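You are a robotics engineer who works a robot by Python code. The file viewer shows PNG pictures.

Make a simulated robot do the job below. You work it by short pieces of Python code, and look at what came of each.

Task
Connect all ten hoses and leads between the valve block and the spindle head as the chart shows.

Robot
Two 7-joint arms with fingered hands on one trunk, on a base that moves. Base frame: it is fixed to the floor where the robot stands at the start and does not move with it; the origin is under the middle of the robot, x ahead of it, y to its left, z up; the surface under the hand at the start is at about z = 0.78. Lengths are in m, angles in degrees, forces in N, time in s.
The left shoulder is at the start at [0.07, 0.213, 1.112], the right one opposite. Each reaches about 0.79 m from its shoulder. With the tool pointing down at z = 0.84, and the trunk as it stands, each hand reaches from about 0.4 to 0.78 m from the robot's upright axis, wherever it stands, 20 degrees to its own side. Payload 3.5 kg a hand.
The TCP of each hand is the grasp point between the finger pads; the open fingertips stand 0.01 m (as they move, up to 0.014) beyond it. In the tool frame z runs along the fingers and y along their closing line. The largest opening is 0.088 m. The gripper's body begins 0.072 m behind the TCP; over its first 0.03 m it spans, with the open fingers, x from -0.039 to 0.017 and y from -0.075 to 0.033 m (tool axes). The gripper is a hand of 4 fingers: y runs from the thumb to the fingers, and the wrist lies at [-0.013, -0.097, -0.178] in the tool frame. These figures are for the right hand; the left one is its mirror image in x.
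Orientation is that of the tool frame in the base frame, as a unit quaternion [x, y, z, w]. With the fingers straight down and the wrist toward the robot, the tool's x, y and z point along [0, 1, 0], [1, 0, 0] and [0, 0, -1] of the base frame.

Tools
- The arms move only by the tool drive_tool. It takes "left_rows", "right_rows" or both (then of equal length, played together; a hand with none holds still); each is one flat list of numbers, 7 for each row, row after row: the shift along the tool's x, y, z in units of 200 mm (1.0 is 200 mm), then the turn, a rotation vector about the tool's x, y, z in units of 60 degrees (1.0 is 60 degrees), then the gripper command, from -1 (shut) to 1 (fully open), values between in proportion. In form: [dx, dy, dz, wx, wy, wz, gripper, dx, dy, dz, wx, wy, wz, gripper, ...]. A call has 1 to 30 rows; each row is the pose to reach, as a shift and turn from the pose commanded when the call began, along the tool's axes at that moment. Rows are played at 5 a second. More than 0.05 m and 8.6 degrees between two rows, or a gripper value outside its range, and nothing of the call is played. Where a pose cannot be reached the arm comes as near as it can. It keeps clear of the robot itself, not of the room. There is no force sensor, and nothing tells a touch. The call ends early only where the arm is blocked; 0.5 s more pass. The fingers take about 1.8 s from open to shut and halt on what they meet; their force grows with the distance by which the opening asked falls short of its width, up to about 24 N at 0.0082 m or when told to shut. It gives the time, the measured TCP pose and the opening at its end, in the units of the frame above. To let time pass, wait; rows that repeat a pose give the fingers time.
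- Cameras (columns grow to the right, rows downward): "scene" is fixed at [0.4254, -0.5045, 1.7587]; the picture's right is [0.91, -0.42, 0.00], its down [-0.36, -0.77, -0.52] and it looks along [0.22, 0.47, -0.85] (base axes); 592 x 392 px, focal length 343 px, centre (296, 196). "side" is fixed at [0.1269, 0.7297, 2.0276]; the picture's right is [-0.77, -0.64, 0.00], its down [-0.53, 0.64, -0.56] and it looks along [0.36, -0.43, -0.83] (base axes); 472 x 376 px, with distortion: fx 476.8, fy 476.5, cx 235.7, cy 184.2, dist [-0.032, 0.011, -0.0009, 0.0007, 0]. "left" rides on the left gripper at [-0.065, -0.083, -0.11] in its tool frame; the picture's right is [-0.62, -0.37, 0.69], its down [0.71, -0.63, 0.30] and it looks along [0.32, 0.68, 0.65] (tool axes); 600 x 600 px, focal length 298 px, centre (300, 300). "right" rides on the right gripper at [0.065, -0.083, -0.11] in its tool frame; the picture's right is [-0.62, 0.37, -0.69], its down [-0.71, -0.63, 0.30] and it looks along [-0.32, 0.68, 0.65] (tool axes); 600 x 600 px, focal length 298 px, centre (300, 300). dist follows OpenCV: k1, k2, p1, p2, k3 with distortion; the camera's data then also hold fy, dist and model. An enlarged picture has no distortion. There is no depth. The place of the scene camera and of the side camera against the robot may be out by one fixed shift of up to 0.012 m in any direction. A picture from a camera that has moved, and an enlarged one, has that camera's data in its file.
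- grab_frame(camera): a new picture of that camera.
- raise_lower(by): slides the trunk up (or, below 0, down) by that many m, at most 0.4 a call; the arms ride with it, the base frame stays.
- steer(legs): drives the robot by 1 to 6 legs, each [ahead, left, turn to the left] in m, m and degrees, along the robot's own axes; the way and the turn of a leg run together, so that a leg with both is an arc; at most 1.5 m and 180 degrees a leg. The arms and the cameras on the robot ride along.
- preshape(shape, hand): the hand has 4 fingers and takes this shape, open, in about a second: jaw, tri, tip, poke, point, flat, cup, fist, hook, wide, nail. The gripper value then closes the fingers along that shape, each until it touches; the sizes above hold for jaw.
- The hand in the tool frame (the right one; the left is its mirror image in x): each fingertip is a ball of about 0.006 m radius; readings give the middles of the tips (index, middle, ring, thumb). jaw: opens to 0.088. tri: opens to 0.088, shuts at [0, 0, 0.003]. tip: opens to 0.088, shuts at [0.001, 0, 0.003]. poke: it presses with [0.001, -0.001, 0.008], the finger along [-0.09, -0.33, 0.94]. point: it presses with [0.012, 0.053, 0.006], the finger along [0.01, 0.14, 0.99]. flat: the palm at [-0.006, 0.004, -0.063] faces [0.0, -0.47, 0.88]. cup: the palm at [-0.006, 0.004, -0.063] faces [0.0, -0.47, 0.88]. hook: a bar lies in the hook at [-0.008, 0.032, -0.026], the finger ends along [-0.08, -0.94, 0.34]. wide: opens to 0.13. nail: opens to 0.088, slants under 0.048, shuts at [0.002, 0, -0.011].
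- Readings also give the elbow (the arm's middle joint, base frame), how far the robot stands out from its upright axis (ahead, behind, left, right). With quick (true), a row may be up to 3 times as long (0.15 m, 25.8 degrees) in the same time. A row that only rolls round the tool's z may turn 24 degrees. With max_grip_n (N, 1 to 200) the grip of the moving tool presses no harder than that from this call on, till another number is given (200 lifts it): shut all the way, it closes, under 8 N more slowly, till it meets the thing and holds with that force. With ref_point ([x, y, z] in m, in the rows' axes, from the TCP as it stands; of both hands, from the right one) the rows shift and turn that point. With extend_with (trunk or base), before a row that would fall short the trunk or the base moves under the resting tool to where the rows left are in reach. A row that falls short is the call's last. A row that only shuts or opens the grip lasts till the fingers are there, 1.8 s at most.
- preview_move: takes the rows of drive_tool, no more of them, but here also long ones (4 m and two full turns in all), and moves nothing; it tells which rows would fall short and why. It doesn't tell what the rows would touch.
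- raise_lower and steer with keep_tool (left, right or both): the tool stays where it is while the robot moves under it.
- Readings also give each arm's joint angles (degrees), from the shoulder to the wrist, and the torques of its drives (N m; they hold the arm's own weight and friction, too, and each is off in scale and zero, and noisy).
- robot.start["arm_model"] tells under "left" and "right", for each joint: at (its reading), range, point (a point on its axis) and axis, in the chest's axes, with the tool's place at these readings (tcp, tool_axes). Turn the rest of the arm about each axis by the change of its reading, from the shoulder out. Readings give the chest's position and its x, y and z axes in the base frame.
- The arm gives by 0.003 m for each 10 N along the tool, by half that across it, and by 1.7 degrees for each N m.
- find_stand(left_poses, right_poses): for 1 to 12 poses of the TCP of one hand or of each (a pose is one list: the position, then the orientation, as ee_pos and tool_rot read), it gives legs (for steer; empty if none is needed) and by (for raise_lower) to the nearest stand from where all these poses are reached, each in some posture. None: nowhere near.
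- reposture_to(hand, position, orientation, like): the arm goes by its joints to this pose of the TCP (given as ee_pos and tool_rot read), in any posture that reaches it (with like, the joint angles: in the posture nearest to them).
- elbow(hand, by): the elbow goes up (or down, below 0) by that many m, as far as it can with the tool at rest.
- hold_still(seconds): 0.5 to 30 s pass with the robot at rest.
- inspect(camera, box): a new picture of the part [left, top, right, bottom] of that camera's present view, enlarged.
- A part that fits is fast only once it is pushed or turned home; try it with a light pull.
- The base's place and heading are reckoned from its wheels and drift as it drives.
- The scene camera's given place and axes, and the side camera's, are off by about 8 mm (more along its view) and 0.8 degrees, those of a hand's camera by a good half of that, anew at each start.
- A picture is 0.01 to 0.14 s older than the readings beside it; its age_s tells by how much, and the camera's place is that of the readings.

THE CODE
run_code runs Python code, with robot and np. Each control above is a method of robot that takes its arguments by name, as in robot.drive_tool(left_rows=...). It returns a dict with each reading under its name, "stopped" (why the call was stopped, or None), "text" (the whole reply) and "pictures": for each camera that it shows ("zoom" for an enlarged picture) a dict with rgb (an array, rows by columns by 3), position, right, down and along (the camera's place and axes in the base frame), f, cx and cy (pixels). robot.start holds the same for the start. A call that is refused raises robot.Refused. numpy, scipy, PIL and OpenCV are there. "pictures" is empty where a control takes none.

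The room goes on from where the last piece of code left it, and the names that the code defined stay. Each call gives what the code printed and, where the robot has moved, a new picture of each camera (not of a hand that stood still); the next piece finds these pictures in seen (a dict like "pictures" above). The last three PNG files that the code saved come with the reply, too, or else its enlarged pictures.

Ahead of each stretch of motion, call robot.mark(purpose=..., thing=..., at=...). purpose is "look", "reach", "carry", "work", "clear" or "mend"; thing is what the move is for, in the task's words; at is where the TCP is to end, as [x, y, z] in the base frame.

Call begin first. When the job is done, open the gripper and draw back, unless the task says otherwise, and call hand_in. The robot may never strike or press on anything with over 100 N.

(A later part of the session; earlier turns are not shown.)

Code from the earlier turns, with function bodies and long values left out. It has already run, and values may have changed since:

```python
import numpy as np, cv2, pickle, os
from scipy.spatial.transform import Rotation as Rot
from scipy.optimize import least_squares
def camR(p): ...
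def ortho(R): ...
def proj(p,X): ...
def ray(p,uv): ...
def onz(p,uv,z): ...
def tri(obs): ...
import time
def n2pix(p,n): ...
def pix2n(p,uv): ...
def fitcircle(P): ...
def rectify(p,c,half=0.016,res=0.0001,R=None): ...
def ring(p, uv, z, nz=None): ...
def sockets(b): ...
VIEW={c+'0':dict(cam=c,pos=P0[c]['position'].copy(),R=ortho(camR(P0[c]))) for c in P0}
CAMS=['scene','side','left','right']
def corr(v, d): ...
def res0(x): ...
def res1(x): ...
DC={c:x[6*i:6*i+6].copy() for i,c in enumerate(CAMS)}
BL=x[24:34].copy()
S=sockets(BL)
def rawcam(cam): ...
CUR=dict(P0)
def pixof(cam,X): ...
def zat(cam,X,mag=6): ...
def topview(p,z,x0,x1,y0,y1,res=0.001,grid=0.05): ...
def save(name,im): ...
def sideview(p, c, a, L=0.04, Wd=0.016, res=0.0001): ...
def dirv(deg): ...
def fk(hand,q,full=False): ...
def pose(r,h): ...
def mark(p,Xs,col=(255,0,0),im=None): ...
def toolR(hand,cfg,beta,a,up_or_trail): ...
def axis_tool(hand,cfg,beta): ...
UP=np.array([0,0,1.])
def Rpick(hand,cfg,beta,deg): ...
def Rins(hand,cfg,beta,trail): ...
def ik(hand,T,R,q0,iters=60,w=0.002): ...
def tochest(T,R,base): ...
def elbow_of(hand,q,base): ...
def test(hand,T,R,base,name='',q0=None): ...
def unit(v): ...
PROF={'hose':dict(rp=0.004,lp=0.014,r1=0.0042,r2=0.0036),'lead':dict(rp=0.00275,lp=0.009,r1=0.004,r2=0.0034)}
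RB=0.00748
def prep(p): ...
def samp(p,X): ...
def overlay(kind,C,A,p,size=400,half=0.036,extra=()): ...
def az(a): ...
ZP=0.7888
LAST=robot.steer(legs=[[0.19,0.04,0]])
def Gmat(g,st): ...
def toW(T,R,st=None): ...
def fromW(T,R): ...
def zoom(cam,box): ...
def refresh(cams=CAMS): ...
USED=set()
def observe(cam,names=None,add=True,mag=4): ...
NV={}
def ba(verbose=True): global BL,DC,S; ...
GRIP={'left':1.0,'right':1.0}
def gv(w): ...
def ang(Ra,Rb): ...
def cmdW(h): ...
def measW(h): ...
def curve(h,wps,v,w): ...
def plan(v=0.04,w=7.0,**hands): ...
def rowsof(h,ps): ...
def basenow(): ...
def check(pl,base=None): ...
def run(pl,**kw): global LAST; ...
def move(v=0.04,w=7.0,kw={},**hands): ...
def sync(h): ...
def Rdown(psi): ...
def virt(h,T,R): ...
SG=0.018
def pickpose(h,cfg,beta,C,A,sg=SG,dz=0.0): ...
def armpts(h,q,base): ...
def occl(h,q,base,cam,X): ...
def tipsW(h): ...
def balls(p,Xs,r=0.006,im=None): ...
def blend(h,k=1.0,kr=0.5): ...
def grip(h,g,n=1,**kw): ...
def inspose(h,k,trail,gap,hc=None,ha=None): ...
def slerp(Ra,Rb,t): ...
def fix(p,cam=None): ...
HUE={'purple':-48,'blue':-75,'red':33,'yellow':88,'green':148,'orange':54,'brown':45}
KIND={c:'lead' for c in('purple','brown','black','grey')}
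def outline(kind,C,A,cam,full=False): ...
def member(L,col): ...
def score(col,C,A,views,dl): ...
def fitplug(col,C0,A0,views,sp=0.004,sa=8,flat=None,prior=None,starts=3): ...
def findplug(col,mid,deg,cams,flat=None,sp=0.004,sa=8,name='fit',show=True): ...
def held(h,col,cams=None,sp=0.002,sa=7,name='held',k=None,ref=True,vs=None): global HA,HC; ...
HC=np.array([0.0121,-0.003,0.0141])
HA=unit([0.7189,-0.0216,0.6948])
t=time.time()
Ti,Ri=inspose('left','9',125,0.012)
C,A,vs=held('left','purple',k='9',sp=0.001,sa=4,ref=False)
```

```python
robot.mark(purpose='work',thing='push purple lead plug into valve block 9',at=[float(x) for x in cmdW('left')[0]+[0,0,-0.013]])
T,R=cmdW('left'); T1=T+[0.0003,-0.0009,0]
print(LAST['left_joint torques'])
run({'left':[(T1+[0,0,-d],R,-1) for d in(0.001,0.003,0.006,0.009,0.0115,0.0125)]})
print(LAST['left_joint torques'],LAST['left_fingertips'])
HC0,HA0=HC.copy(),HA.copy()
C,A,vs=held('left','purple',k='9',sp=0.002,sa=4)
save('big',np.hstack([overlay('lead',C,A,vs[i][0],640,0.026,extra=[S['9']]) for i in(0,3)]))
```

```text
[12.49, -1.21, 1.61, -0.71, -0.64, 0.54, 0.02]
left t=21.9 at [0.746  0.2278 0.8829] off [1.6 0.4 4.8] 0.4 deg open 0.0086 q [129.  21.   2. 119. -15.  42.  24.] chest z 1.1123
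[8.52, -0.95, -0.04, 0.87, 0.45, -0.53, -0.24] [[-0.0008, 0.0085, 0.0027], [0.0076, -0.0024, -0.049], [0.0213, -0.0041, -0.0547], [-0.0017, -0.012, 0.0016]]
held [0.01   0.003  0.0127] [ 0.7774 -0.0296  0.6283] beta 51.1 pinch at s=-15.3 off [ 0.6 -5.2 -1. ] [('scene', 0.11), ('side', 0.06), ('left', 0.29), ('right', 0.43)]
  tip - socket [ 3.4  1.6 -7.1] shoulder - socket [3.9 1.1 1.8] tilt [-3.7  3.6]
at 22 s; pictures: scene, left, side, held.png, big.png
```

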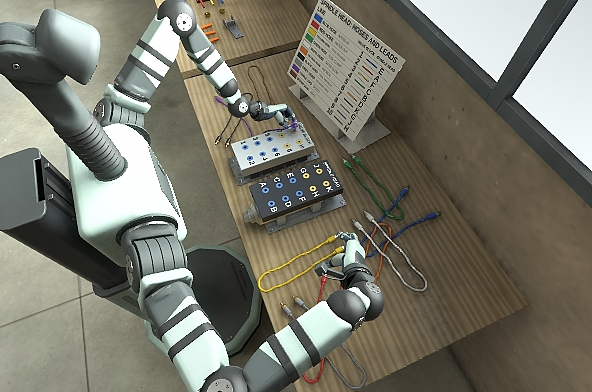

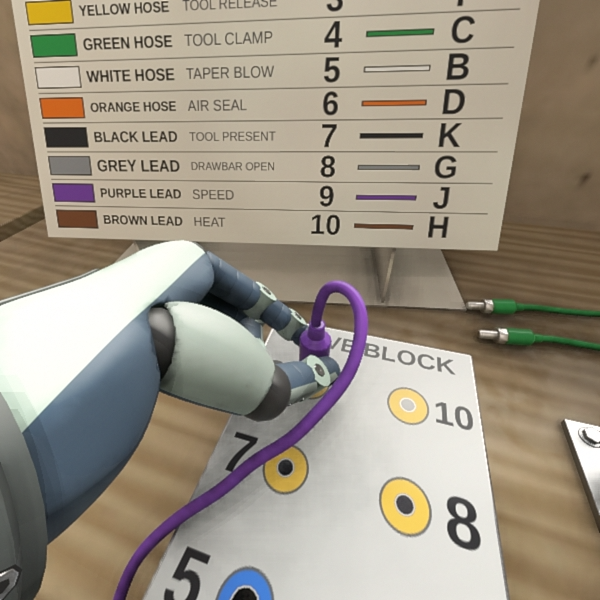

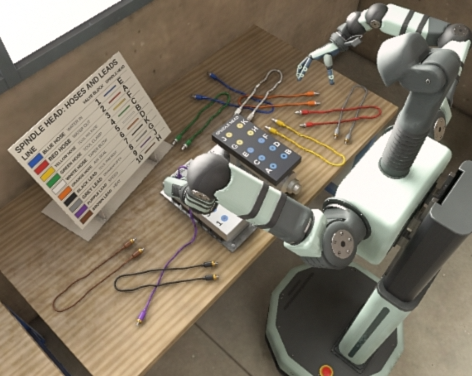

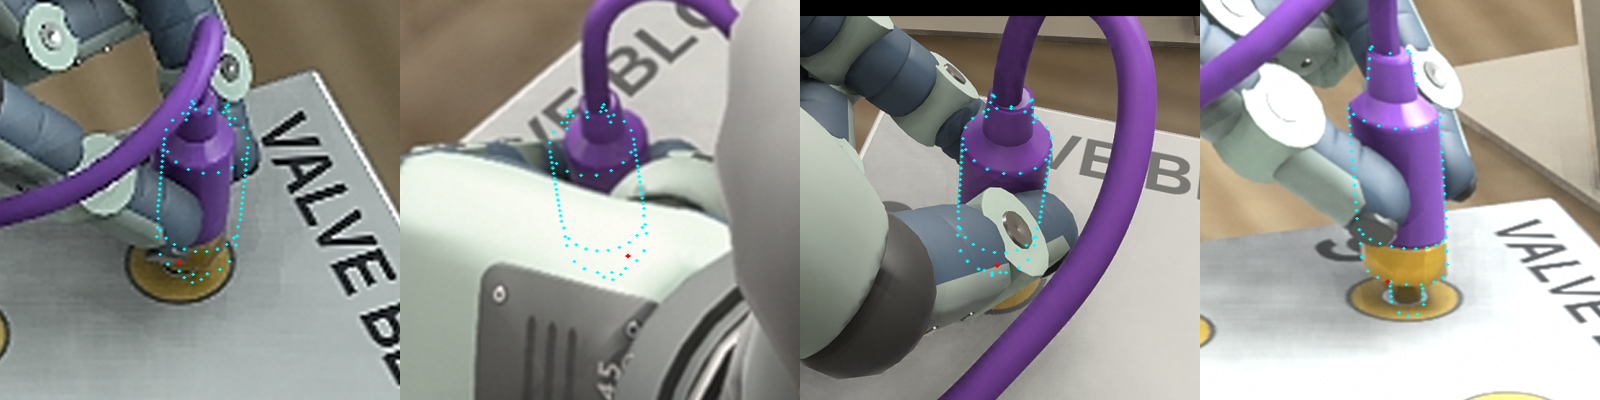

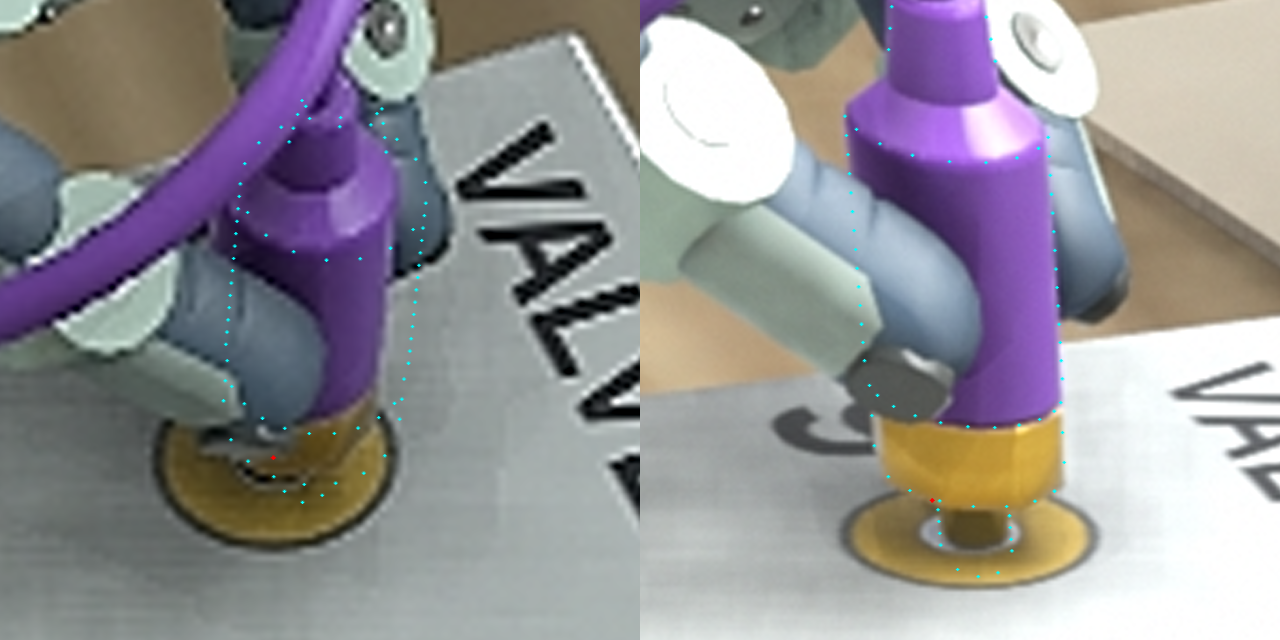

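```python
def locate(cam,near=None,n=6,mag=3):
    names=[k for k in S if k not in USED]
    if near is not None: names=sorted(names,key=lambda k:np.linalg.norm(S[k]-near))
    vis=[]
    for k in names:
        uv,d=pixof(cam,S[k]); m=0.011*298/max(d,0.01)
        if d>0.03 and m<uv[0]<600-m and m<uv[1]<600-m: vis.append(k)
    if not vis: return
    n0=len(VIEW); out=observe(cam,names=vis[:n] ,mag=mag)
    if not out: return
    vid=list(VIEW)[-1]; V=VIEW[vid]; X=np.array([S[o[0]] for o in out]); nn=np.array([o[1] for o in out]); sg=np.array([o[2] for o in out])
    def res(d):
        pos,R=toW(*corr(V,DC[cam]+d)); c=(X-pos)@R
        return np.r_[((c[:,:2]/c[:,2:]-nn)/sg[:,None]).ravel(),d/([0.0006]*3+[0.003]*3)]
    for v in list(NV):
        if v!=vid and VIEW[v]['cam']==cam and np.linalg.norm(VIEW[v]['pos']-V['pos'])<1e-6: VIEW[v]['pos']=VIEW[v]['pos']+2e-6
    NV[vid]=least_squares(res,np.zeros(6),x_scale=1e-3,loss='soft_l1').x
    print('  view corr',np.round(NV[vid]*([1000]*3+[57.3]*3),2))
locate('right',S['9'],n=14); locate('left',S['9'])
HC=HC0+[-0.0005,0,-0.0005];HA=HA0.copy(); Tm,Rm=measW('left'); T,R=cmdW('left'); HC=HC+(Tm-T)@R
C,A,vs=held('left','purple',k='9',sp=0.0015,sa=5,ref=False)
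save('big',np.hstack([overlay('lead',C,A,vs[i][0],640,0.026,extra=[S['9']]) for i in(2,3)]))
```

```text
right 7(0.5,-7.4) 10(0.4,-6.1) 8(0.8,-6.4) 6(1.1,-6.6) 4(1.6,-6.9) J(0.6,-3.9) G(0.9,-4.2) E(1.2,-4.3) C(1.6,-4.5)
  view corr [-1.03 -0.18 -0.8   0.12 -0.22  0.19]
left 7(-0.0,0.6) 10(-0.1,0.6) 8(-0.0,0.7)
  view corr [ 0.42 -0.   -0.13 -0.02  0.05 -0.05]
held [ 0.0075 -0.0001  0.0098] [ 0.7667 -0.0382  0.6409] beta 50.1 pinch at s=-11.6 off [ 0.1 -2.  -0.2] [('scene', 0.25), ('side', 0.18), ('left', 0.24), ('right', 0.44)]
  tip - socket [ 0.6  0.  -3.3] shoulder - socket [ 1.1 -0.4  5.6] tilt [-3.5  2.6]
at 22 s; pictures: held.png, big.png
```

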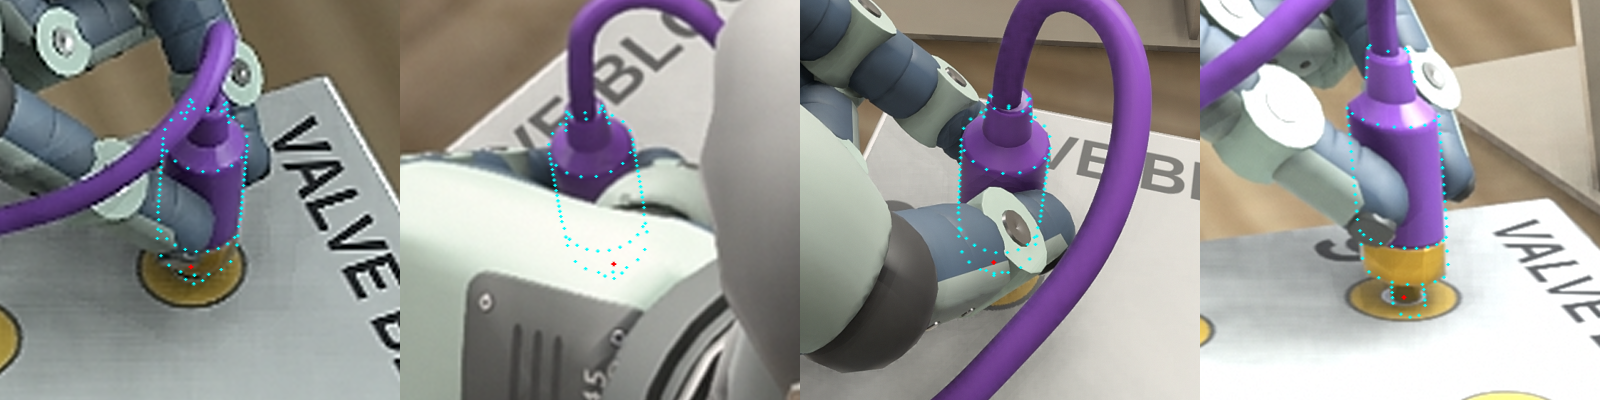

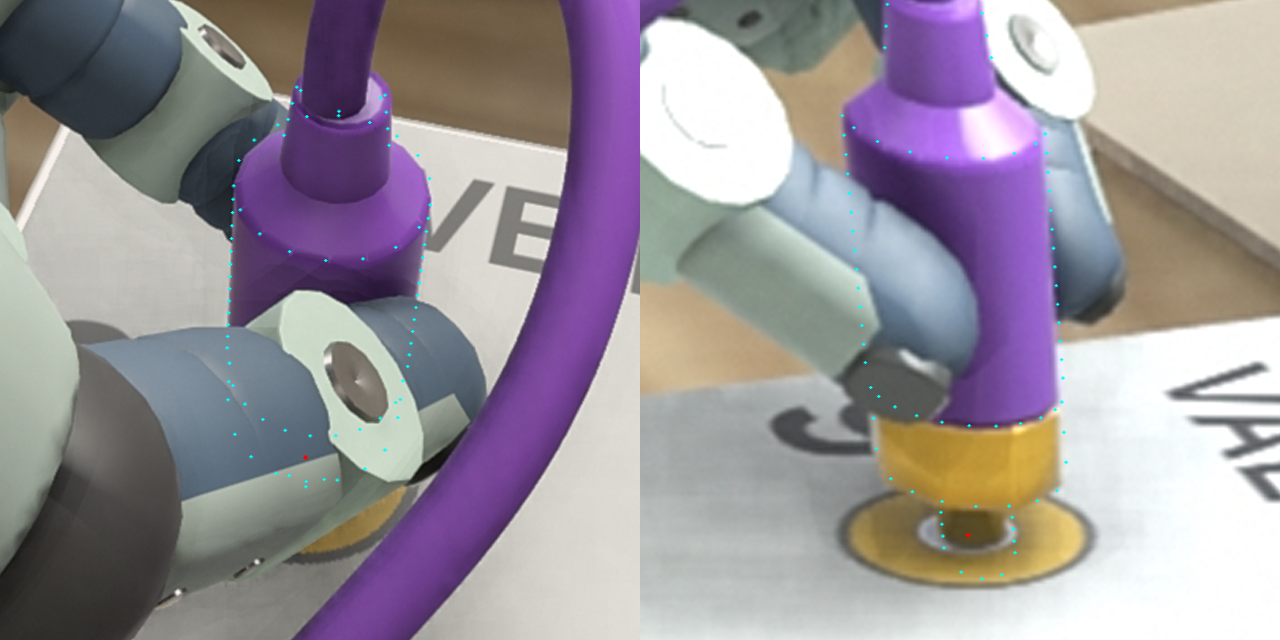

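```python
T,R=cmdW('left'); T1=T+[-0.0019,0.0010,0]
run({'left':[(T+(T1-T)*0.5,R,-1),(T1,R,-1),(T1+[0,0,-0.001],R,-1),(T1+[0,0,-0.002],R,-1)]})
print(LAST['left_joint torques'],LAST['left_fingertips'])
def seat(h,col,k,others=True,big=True):
    global HC,HA
    refresh()
    for c in('left','right'): locate(c,S[k],n=10 if c!=h else 5)
    Tm,Rm=measW(h); T,R=cmdW(h); HC=HC0+(Tm-T)@R; HA=HA0.copy()
    C,A,vs=held(h,col,k=k,sp=0.0018,sa=5,ref=False)
    return C,A,vs
C,A,vs=seat('left','purple','9')
```

```text
left t=22.9 at [0.7439 0.229  0.8823] off [1.4 0.6 6.2] 0.5 deg open 0.0082 q [129.  21.   2. 120. -15.  42.  23.] chest z 1.1123
[7.29, -0.71, -0.53, 1.9, 0.71, -0.82, -0.35] [[-0.0008, 0.0085, 0.0027], [0.0076, -0.0024, -0.049], [0.0213, -0.0041, -0.0547], [-0.0017, -0.0111, 0.0019]]
left 7(0.3,1.2) 10(0.3,1.4) 8(0.4,1.4)
  view corr [ 0.81  0.04 -0.59 -0.08  0.15  0.01]
right 9(0.2,-0.3) 7(-0.0,-0.0) 10(-0.0,0.0) 8(0.0,0.0) 5(0.0,0.0) 6(0.1,0.0) 3(0.1,0.1) 4(0.1,0.1) 1(0.1,0.1) 2(0.1,0.1)
  view corr [-0.18 -0.15 -0.29  0.14 -0.31  0.15]
held [0.0057 0.0004 0.0096] [ 0.7317 -0.0428  0.6803] beta 47.1 pinch at s=-9.9 off [ 0.4 -2.1 -0.5] [('scene', 0.29), ('side', 0.17), ('left', 0.26), ('right', 0.46)]
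  tip - socket [ 0.  -0.1 -3.9] shoulder - socket [ 0.3 -0.1  5.1] tilt [-2.1 -0.1]
at 23 s; pictures: scene, side, held.png
```

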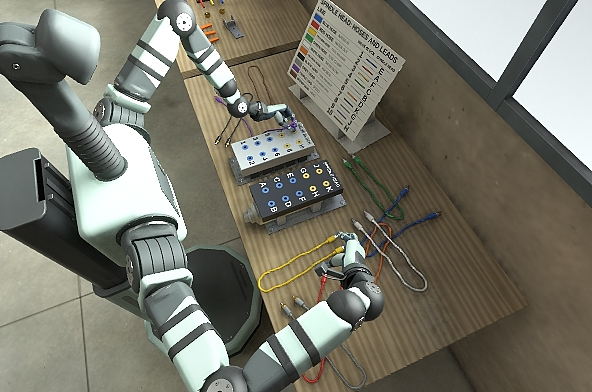

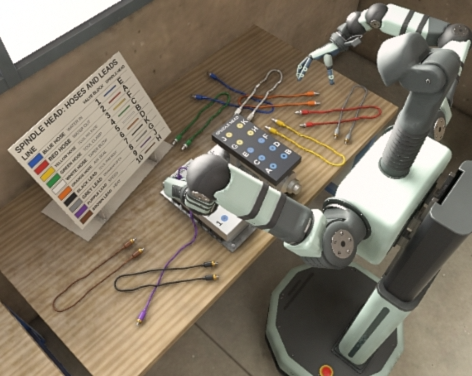

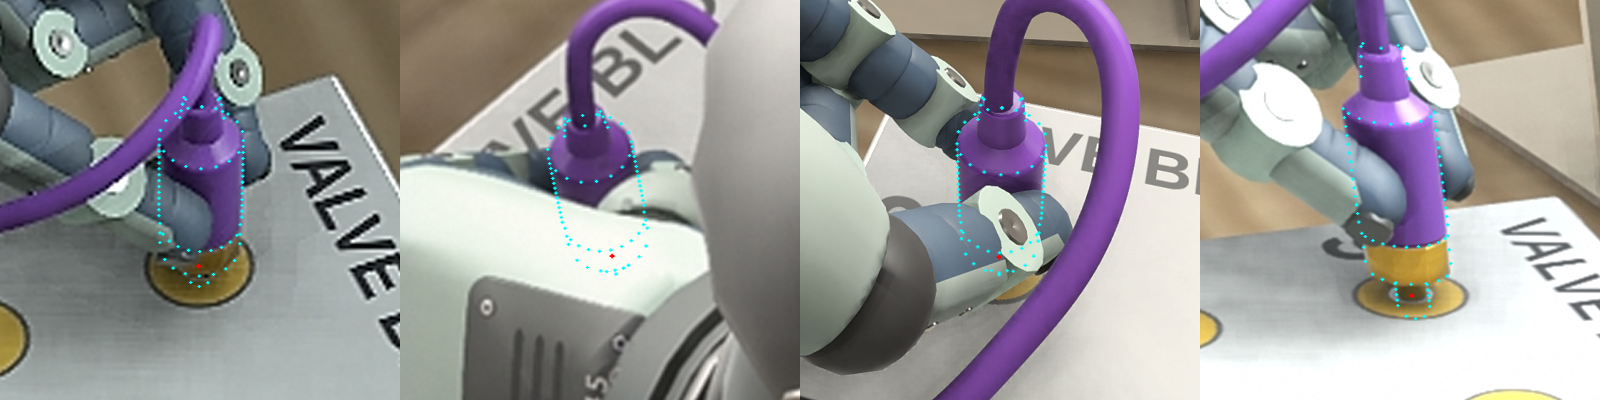

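```python
T,R=cmdW('left')
run({'left':[(T+np.array([-0.0008,-0.0002,-0.005])*f,R,-1) for f in(0.25,0.5,0.75,1)]})
print(LAST['left_joint torques'],LAST['left_fingertips'])
C,A,vs=seat('left','purple','9')
save('big',np.hstack([overlay('lead',C,A,vs[i][0],640,0.026,extra=[S['9']]) for i in(2,3)]))
```

```text
left t=24.2 at [0.7432 0.2297 0.8769] off [1.5 1.5 5.8] 0.7 deg open 0.0082 q [128.  21.   2. 119. -16.  43.  22.] chest z 1.1123
[7.0, -1.48, -0.59, 1.88, 0.99, -1.0, -0.32] [[-0.0008, 0.0085, 0.0027], [0.0076, -0.0024, -0.049], [0.0213, -0.0041, -0.0547], [-0.0017, -0.0111, 0.0019]]
left 7(-0.4,1.5) 10(-0.3,1.3) 8(-0.4,1.4)
  view corr [ 1.38  0.11  0.43 -0.03  0.04 -0.06]
right 7(0.6,-7.3) 10(0.5,-5.9) 8(0.8,-6.2) 6(1.2,-6.5) 4(1.6,-6.8)
  view corr [-0.12 -0.11 -0.32  0.13 -0.31  0.17]
held [0.0053 0.0009 0.0095] [ 0.7228 -0.049   0.6893] beta 46.4 pinch at s=-9.6 off [ 0.4 -2.6 -0.6] [('scene', 0.3), ('side', 0.17), ('left', 0.27), ('right', 0.4)]
  tip - socket [-0.3 -0.3 -8.5] shoulder - socket [ 0.  -0.1  0.5] tilt [-1.9 -0.9]
at 24 s; pictures: scene, left, side, held.png, big.png
```

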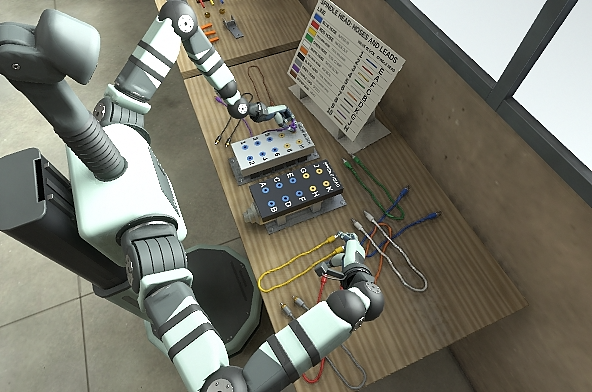

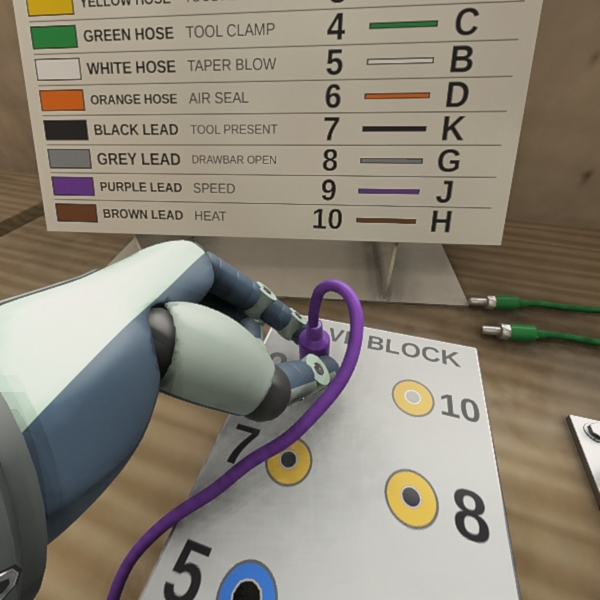

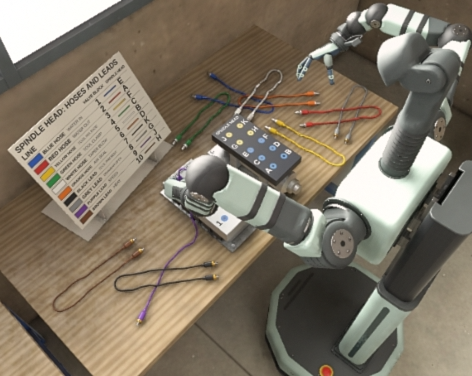

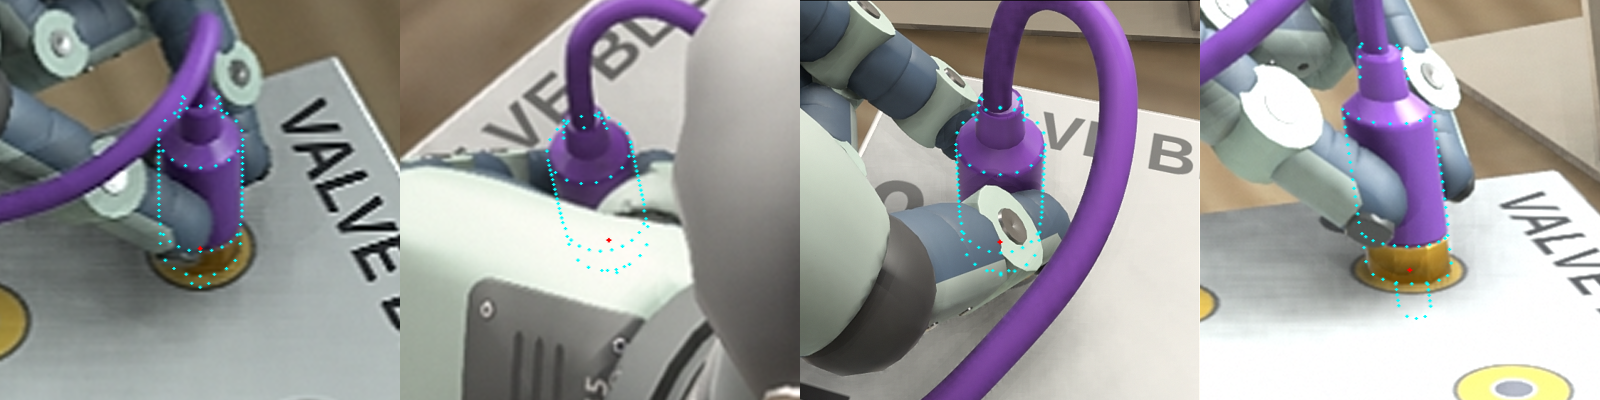

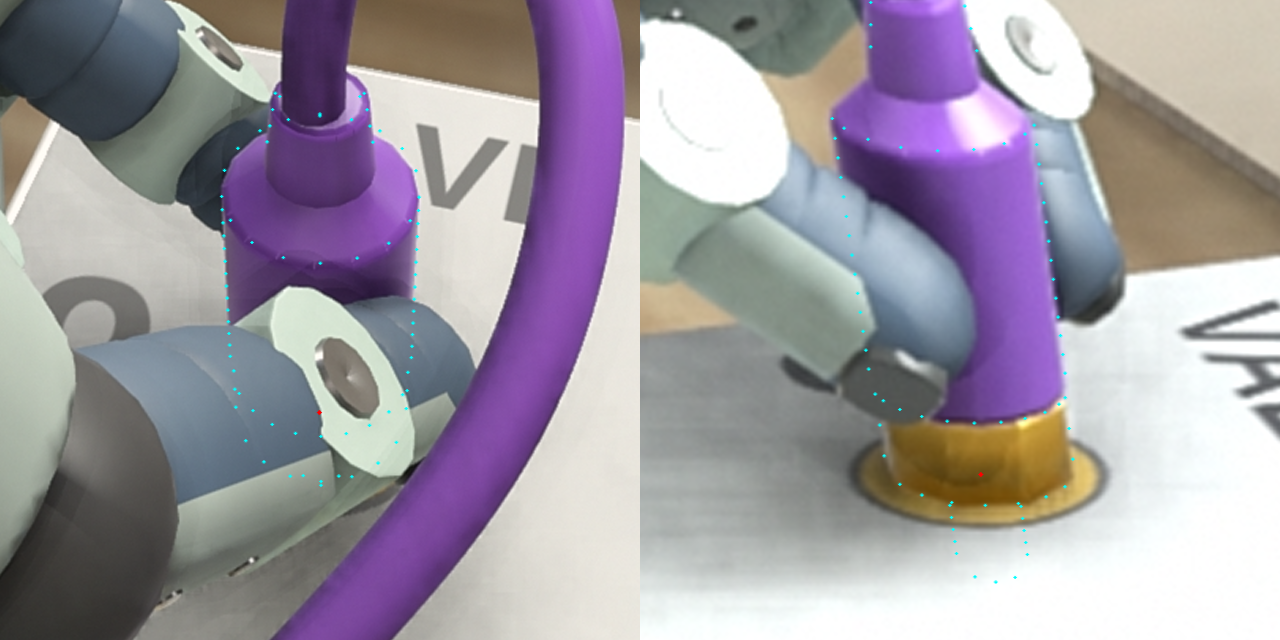

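```python
T,R=cmdW('left')
run({'left':[(T+np.array([-0.0003,0,-0.003])*f,R,-1) for f in(0.5,1)]})
print(LAST['left_joint torques'],LAST['left_fingertips'])
C,A,vs=seat('left','purple','9')
```

```text
left t=24.8 at [0.7436 0.2285 0.8759] off [2.2 0.3 7.8] 1.0 deg open 0.0076 q [128.  22.   2. 119. -17.  43.  22.] chest z 1.1127
[4.35, -0.67, -2.08, 2.98, 1.71, -1.63, -0.5] [[-0.0008, 0.0085, 0.0027], [0.0076, -0.0024, -0.049], [0.0213, -0.0041, -0.0547], [-0.0017, -0.0111, 0.0019]]
left 7(-0.2,0.2) 10(-0.2,0.3) 8(-0.2,0.3)
  view corr [ 0.22 -0.18 -0.07 -0.    0.03  0.  ]
right 7(0.2,-5.9) 10(0.1,-4.8) 8(0.5,-5.0) 5(0.7,-5.9) 6(0.8,-5.2) 3(1.0,-6.1) 4(1.1,-5.5) 1(1.4,-6.3) 2(1.5,-5.6)
  view corr [-0.24 -0.16 -0.33  0.11 -0.21  0.13]
held [0.003  0.0012 0.0076] [ 0.7193 -0.03    0.694 ] beta 46.0 pinch at s=-6.7 off [ 0.5 -2.7 -0.6] [('scene', 0.3), ('side', 0.18), ('left', 0.26), ('right', 0.4)]
  tip - socket [-0.  -0.2 -8.6] shoulder - socket [ 0.1 -0.1  0.4] tilt [-0.9 -0.5]
at 25 s; pictures: scene, side, held.png
```

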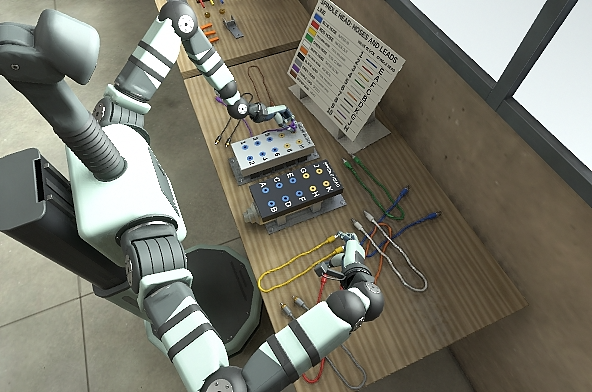

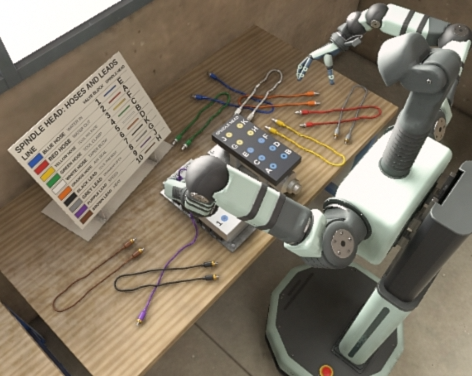

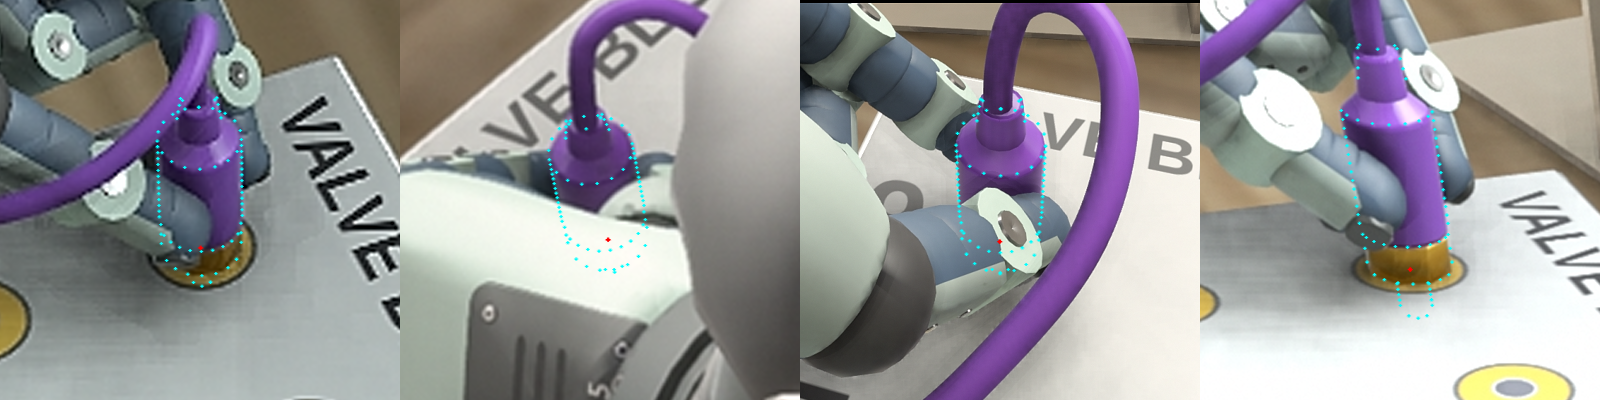

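```python
T,R=cmdW('left')
run({'left':[(T+np.array([0.002,0.0002,0.0125])*f,R,-1) for f in(0.35,0.7,1)]})
print(LAST['left_joint torques'],LAST['left_fingertips'])
C,A,vs=seat('left','purple','9')
```

```text
left t=25.7 at [0.7435 0.228  0.8786] off [ 0.1 -0.4 -2. ] 0.5 deg open 0.0075 q [129.  21.   2. 120. -15.  42.  23.] chest z 1.1123
[13.99, -1.14, 0.8, -0.42, -0.37, 0.71, 0.01] [[-0.0008, 0.0085, 0.0027], [0.0076, -0.0024, -0.049], [0.0213, -0.0041, -0.0547], [-0.0001, -0.0121, 0.0023]]
left 10(0.6,-0.1) 8(0.3,-0.1)
  view corr [ 0.08  0.36  0.42 -0.08 -0.02  0.02]
right 7(1.5,-1.4) 10(1.7,-0.9) 8(1.6,-1.1) 5(1.6,-1.5) 6(1.6,-1.3) 3(1.6,-1.7) 4(1.6,-1.4) 1(1.6,-1.9) 2(1.6,-1.6)
  view corr [-0.42 -0.02  0.16 -0.02 -0.18  0.04]
held [ 0.0127 -0.0004  0.0156] [ 0.7167 -0.0183  0.6972] beta 45.8 pinch at s=-18.5 off [ 0.1 -1.7 -0.1] [('scene', 0.32), ('side', 0.16), ('left', 0.25), ('right', 0.41)]
  tip - socket [ 0.3  0.  -8.6] shoulder - socket [0.3 0.1 0.4] tilt [-0.2 -0.4]
at 26 s; pictures: scene, side, held.png
```

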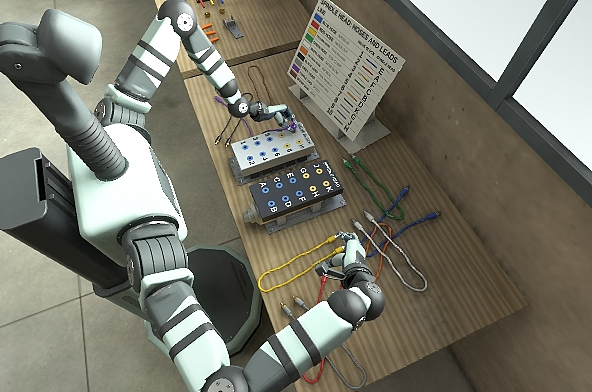

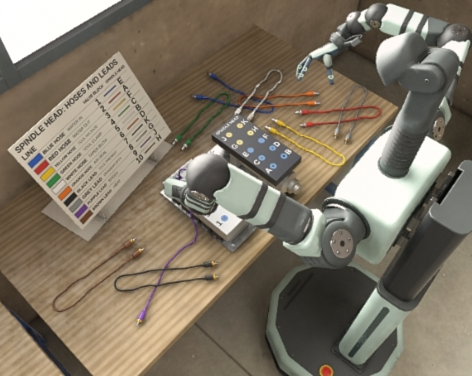

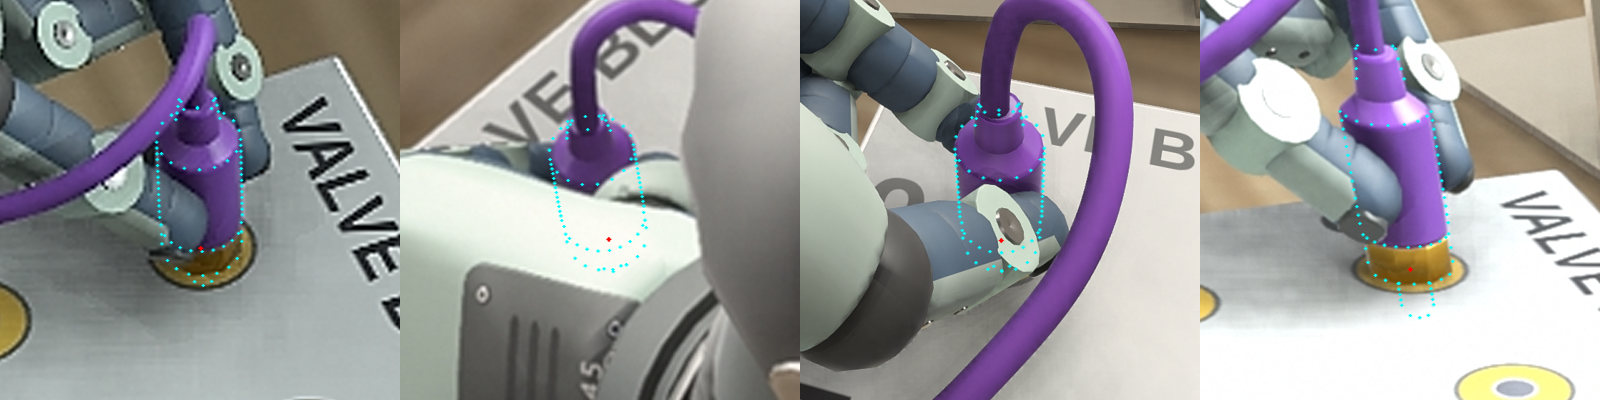

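```python
USED.add('9'); ba()
ZP=0.7872
sc_=fix(zoom('scene',[280,0,420,150])); sd_=fix(zoom('side',[0,40,190,240]))
CH={}
for n,a,b in(('BL',(131,191),(162,357)),('BR',(306,370),(347,186)),('TR',(442,158),(239,21))):
    X,e=tri([(sc_,a),(sd_,b)]); CH[n]=X; print(n,X,np.round(np.array(e)*1000,1))
print('plate',[onz(sc_,u,0.783) for u in((134,231),(403,346))],[onz(sd_,u,0.783) for u in((93,320),(352,190))])
def spheres(h,g):
    w=max(0.008,(g+1)*0.044); yi=w/2+0.005; yt=-w/2-0.003
    s=np.array([[0,yi,.003,.0062],[.001,yi+.005,-.012,.007],[.004,max(.024,yi),-.033,.007],[.006,.015,-.07,.011],[-.008,.027,-.028,.007],[-.008,.004,-.026,.007],[-.023,.024,-.032,.007],[-.022,.002,-.031,.007],
      [0,yt,.002,.0065],[.001,yt-.011,-.015,.0075],[.002,min(-.032,yt-.015),-.038,.01],[.003,-.03,-.063,.014],[-.025,0.005,-.07,.014],[0,0,-.08,.018],[-.012,-.03,-.1,.028],[-.013,-.06,-.13,.042],[-.013,-.097,-.178,.047],[.070,-.095,-.121,.023],[.04,-.085,-.13,.012]])
    if h=='left': s[:,0]*=-1
    return s
SPN='itip idip ipip imcp mpip mdip rpip rdip ttip tip tmcp tbase edge palm heel flange wrist cam bracket fore1 fore2 elbow'.split()
def boxd(P,c,yaw,half):
    C=Rot.from_euler('z',yaw).as_matrix(); q=np.abs((P-c)@C)-half
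    return np.linalg.norm(np.maximum(q,0),axis=1)+np.minimum(q.max(1),0)
def obst(P):
    d={'table':boxd(P,np.array([0.77,0.1,0.76]),-0.047,np.array([0.33,0.66,0.0197]))}
    d['valve']=boxd(P,np.r_[BL[:2]+[0.0,0],BL[2]-0.04],BL[3],np.array([0.128,0.057,0.04]))
    d['spindle']=boxd(P,np.r_[BL[4:6]+[-0.005,0],BL[6]-0.058],BL[7],np.array([0.135,0.057,0.058]))
    ex=unit(CH['BL']-CH['BR']); ez=unit(CH['TR']-CH['BR']); q=P-CH['BR']; a=np.clip(q@ex,0,np.linalg.norm(CH['BL']-CH['BR'])); b=np.clip(q@ez,-0.03,np.linalg.norm(CH['TR']-CH['BR']))
    d['chart']=np.linalg.norm(q-a[:,None]*ex-b[:,None]*ez,axis=1)-0.004
    for k in USED:
        q=P-S[k]; z=np.clip(q[:,2],0,0.04); d['p'+k]=np.linalg.norm(q-z[:,None]*UP,axis=1)-np.where(z<0.031,0.0075,0.004)
    return d
def check(pl,base=None,skip=(),pv=True):
    base=base or basenow()
    for h,ps in pl.items():
        q=np.array(LAST[h+'_joint angles']); worst=(99,0); we=0; cl={}
        for i,(T,R,g) in enumerate(ps):
            q,e,m=ik(h,*tochest(*fromW(T,R),base),q,iters=16); worst=min(worst,(round(m),i)); we=max(we,e)
            s=spheres(h,g); P=T+s[:,:3]@R.T; el=elbow_of(h,q,base); wr=P[16]
            P=np.vstack([P,wr+(el-wr)*0.25,wr+(el-wr)*0.6,el]); r=np.r_[s[:,3],0.05,0.05,0.06]
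            for k,d in obst(P).items():
                j=np.argmin(d-r); cl[k]=min(cl.get(k,(9,)),(round(float((d-r)[j])*1000,1),SPN[j],i)) if k in cl else (round(float((d-r)[j])*1000,1),SPN[j],i)
        print(h,len(ps),'rows; margin',worst,'err %.4f'%we,'end q',np.round(q),{k:v for k,v in cl.items() if v[0]<35 and k not in skip})
    if pv:
        k=max(1,int(np.ceil(len(ps)/30)))
        r=robot.preview_move(**{h+'_rows':rowsof(h,ps[::-1][::k][::-1]) for h,ps in pl.items()}); print(r['text'].split('\n')[0][:600])
pu2=findplug('purple',[0.574,0.575],109,['scene','side'],name='pu2')
Tp,Rp=pickpose('left','N',45,*pu2)
T,R=cmdW('left'); go=gv(0.032)
wps=[(T-0.03*R[:,2]+[0,0,0.005],R,go),(T-0.06*R[:,2]+[-0.02,0.04,0.04],R),(Tp+[0.02,-0.04,0.13],slerp(R,Rp,0.8)),(Tp+[0,0,0.035],Rp)]
g0=GRIP['left'];GRIP['left']=go; pl=plan(left=wps); GRIP['left']=g0; check(pl)
```

```text
rms 0.15 blocks [ 0.6562  0.2063  0.859  -0.0479  0.646  -0.0035  0.895  -0.048 ] sd [0.0013 0.0008 0.0008 0.0023]
left [0.2349 1.4066 4.6322] [ 0.0591 -0.2466 -0.5122] sd [0.69   0.7811 1.2609]
right [ 1.3831 -2.9188  5.4292] [-0.7408 -0.1377  0.2783] sd [1.2157 0.8824 1.0734]
odo [-0.6825 -0.6959 -0.0869] last view [-0.2248  0.2274  0.3487 -0.0716 -0.0061 -0.0314]
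BL [0.8587 0.5235 0.8516] [4.4 4.4]
BR [0.901  0.1012 0.8429] [15.1 15.1]
TR [1.0564 0.1186 1.1151] [0.4 0.4]
plate [array([0.8518, 0.5109, 0.783 ]), array([1.0968, 0.1253, 0.783 ])] [array([1.0463, 0.5383, 0.783 ]), array([0.9084, 0.0734, 0.783 ])]
pu2 shoulder [0.5676 0.5886 0.7863] dir 108.6 slope -0.1 [('scene', 0.5), ('side', 0.61)]
left 18 rows; margin (14, 3) err 0.0000 end q [115.   5. -28. 119.  23.  37.   2.] {'valve': (23.3, 'ttip', 0), 'p9': (7.5, 'itip', 0)}
every row is in reach
at 26 s; pictures: scene, side, pu2.png
```

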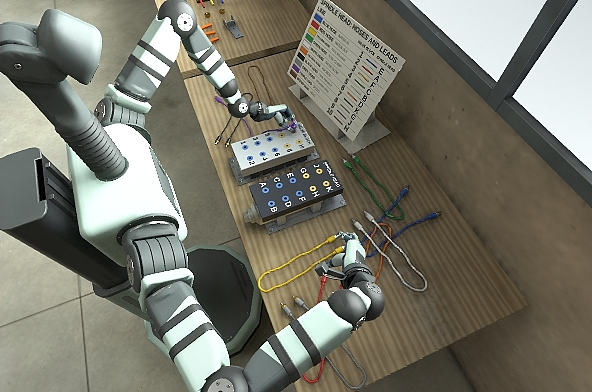

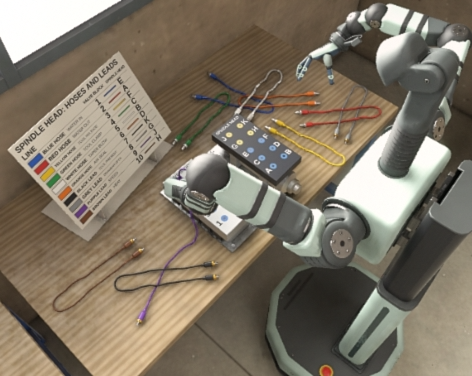

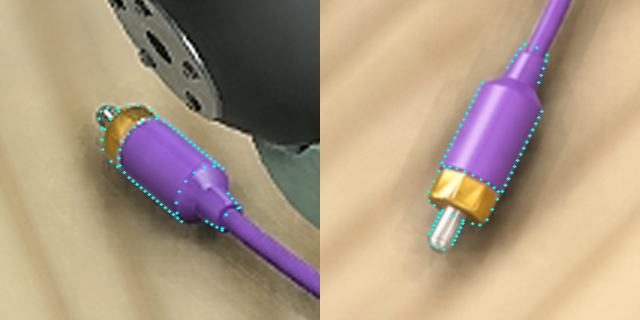

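```python
robot.mark(purpose='clear',thing='purple lead plug in valve block 9',at=[float(x) for x in wps[1][0]])
grip('left',go)
robot.mark(purpose='reach',thing='second purple lead plug',at=[float(x) for x in Tp])
move(left=[(wps[0][0],wps[0][1],go,0.02)]+wps[1:])
refresh(); print(blend('left'))
pu2=findplug('purple',pu2[0]-0.016*pu2[1],pu2[1],['scene','side','left'],name='pu2',sp=0.002,sa=4)
```

```text
left t=27.1 at [0.7431 0.23   0.8804] off [-0.2  1.7 -0.2] 0.3 deg open 0.0318 q [130.  21.   2. 120. -15.  42.  23.] chest z 1.1125
left t=31.3 at [0.571  0.5702 0.8237] off [-2.   1.   0.2] 0.1 deg open 0.0323 q [116.   6. -27. 119.  24.  38.   2.] chest z 1.1123
[ 1.8181  0.1151 -0.3839]
pu2 shoulder [0.5671 0.5887 0.7878] dir 108.3 slope 0.0 [('scene', 0.21), ('side', 0.54), ('left', 0.4)]
at 31 s; pictures: scene, left, side, pu2.png
```

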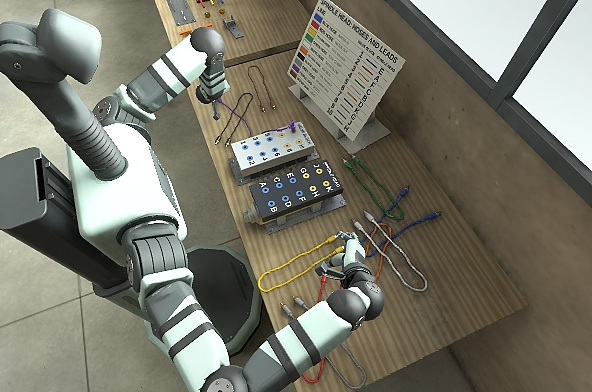

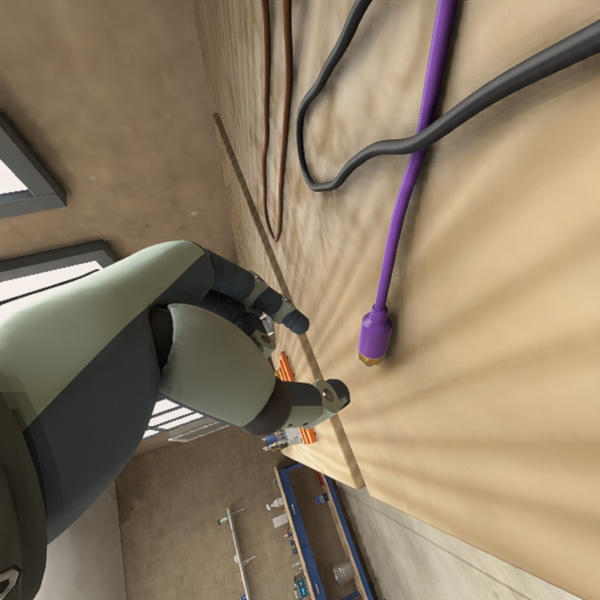

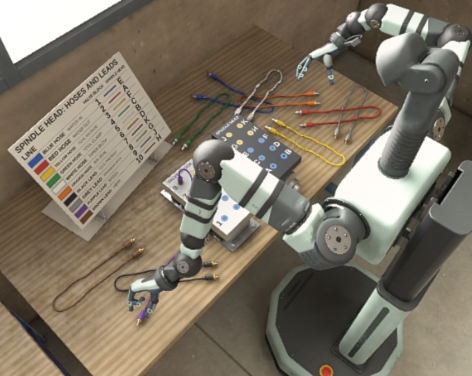

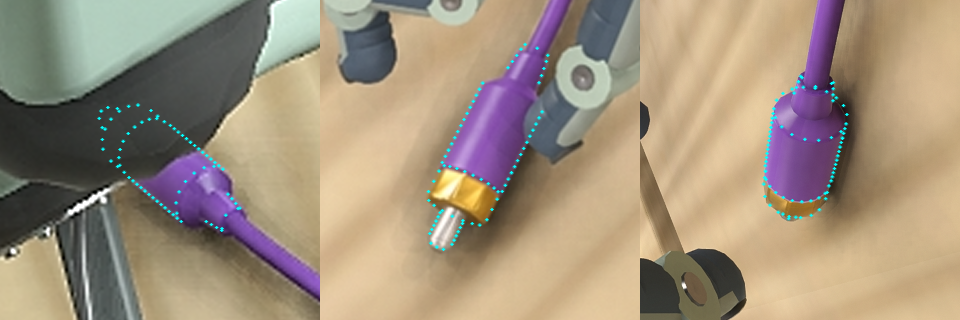

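```python
PIN=np.array([0,0.0,0.003])
def pinch(h,cfg,beta,C,A,sg=SG,dz=0.0):
    global HC,HA
    Tp,Rp=pickpose(h,cfg,beta,C,A,sg,dz); T,R=cmdW(h)
    ok=move(v=0.015,**{h:[(Tp+[0,0,min(0.018,(T[2]-Tp[2])*0.55)],Rp),(Tp,Rp)]})
    if ok: grip(h,-1)
    HA=axis_tool(h,cfg,beta); HC=PIN+[0,-0.0015,-0.0005]+sg*HA
    print(np.array(LAST[h+'_fingertips'])[[0,3]]); return Tp,Rp
Tp,Rp=pinch('left','N',45,*pu2,dz=-0.0003)
robot.mark(purpose='carry',thing='second purple lead plug to spindle head J',at=[float(x) for x in inspose('left','J',120,0)[0]])
Rm=Rpick('left','N',45,100); Ri=Rins('left','N',45,120)
pl=plan(left=[(Tp+[0.004,0.003,0.025],Rp),([0.66,0.62,0.84],Rm),([0.75,0.635,0.88],slerp(Rm,Ri,0.2))],v=0.03); check(pl); run(pl)
refresh(); a=zoom('left',[250,100,600,450])
```

```text
left t=32.5 at [0.5736 0.5697 0.7896] off [0.2 0.1 0. ] 0.3 deg open 0.0323 q [109.   7. -25. 115.  27.  38.   6.] chest z 1.1122
left t=33.8 at [0.5738 0.5696 0.7895] off [ 0.4 -0.  -0.1] 0.3 deg open 0.009 q [109.   7. -25. 115.  28.  38.   6.] chest z 1.1122
[[-0.0019  0.0068  0.0024]
 [ 0.0004 -0.0146  0.002 ]]
left 9 rows; margin (28, 1) err 0.0000 end q [121.  26. -27.  74.  -1.   2. -25.] {'table': (12.6, 'itip', 0)}
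every row is in reach
left t=36.1 at [0.7501 0.6358 0.8812] off [0.1 0.8 1.2] 0.1 deg open 0.0105 q [120.  21. -34.  75.  -7.   2. -18.] chest z 1.1122
at 37 s; pictures: scene, left, side, 262_zoom.png
```

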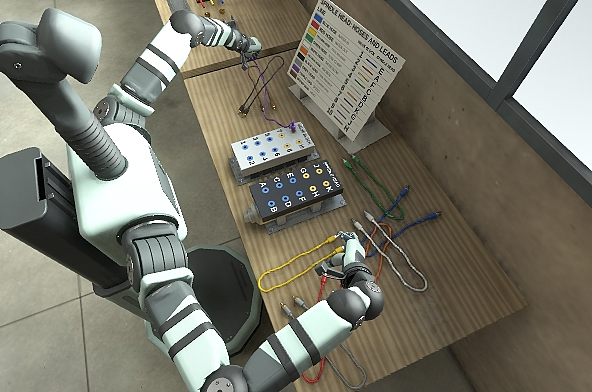

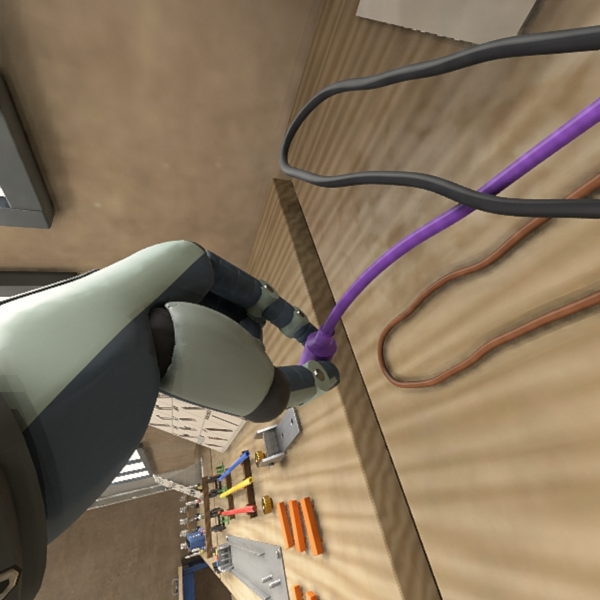

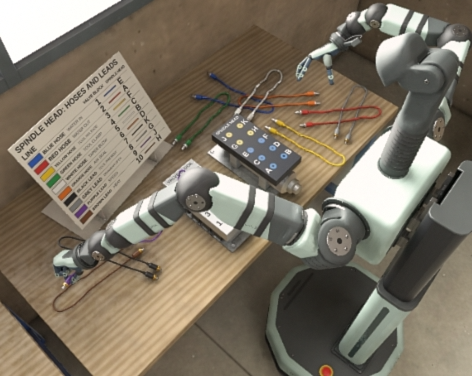

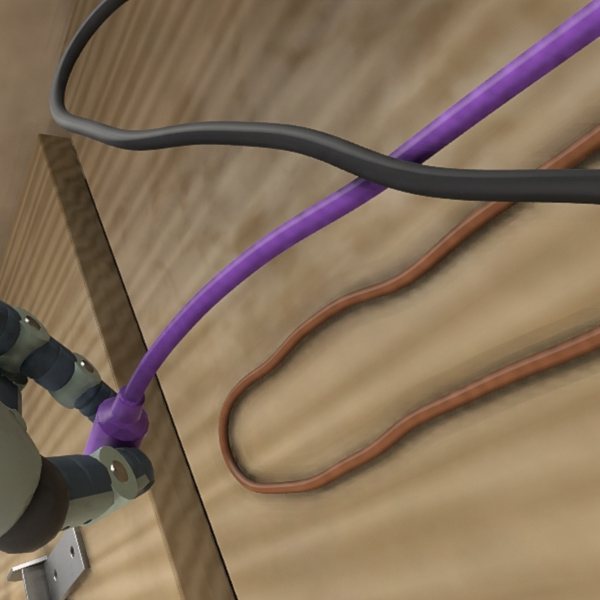

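```python
a=zoom('scene',[215,35,335,145]); b=zoom('side',[40,215,180,325]); c=zoom('right',[40,90,190,230])
```

```text
at 37 s; pictures: 264_zoom.png, 265_zoom.png, 266_zoom.png
```

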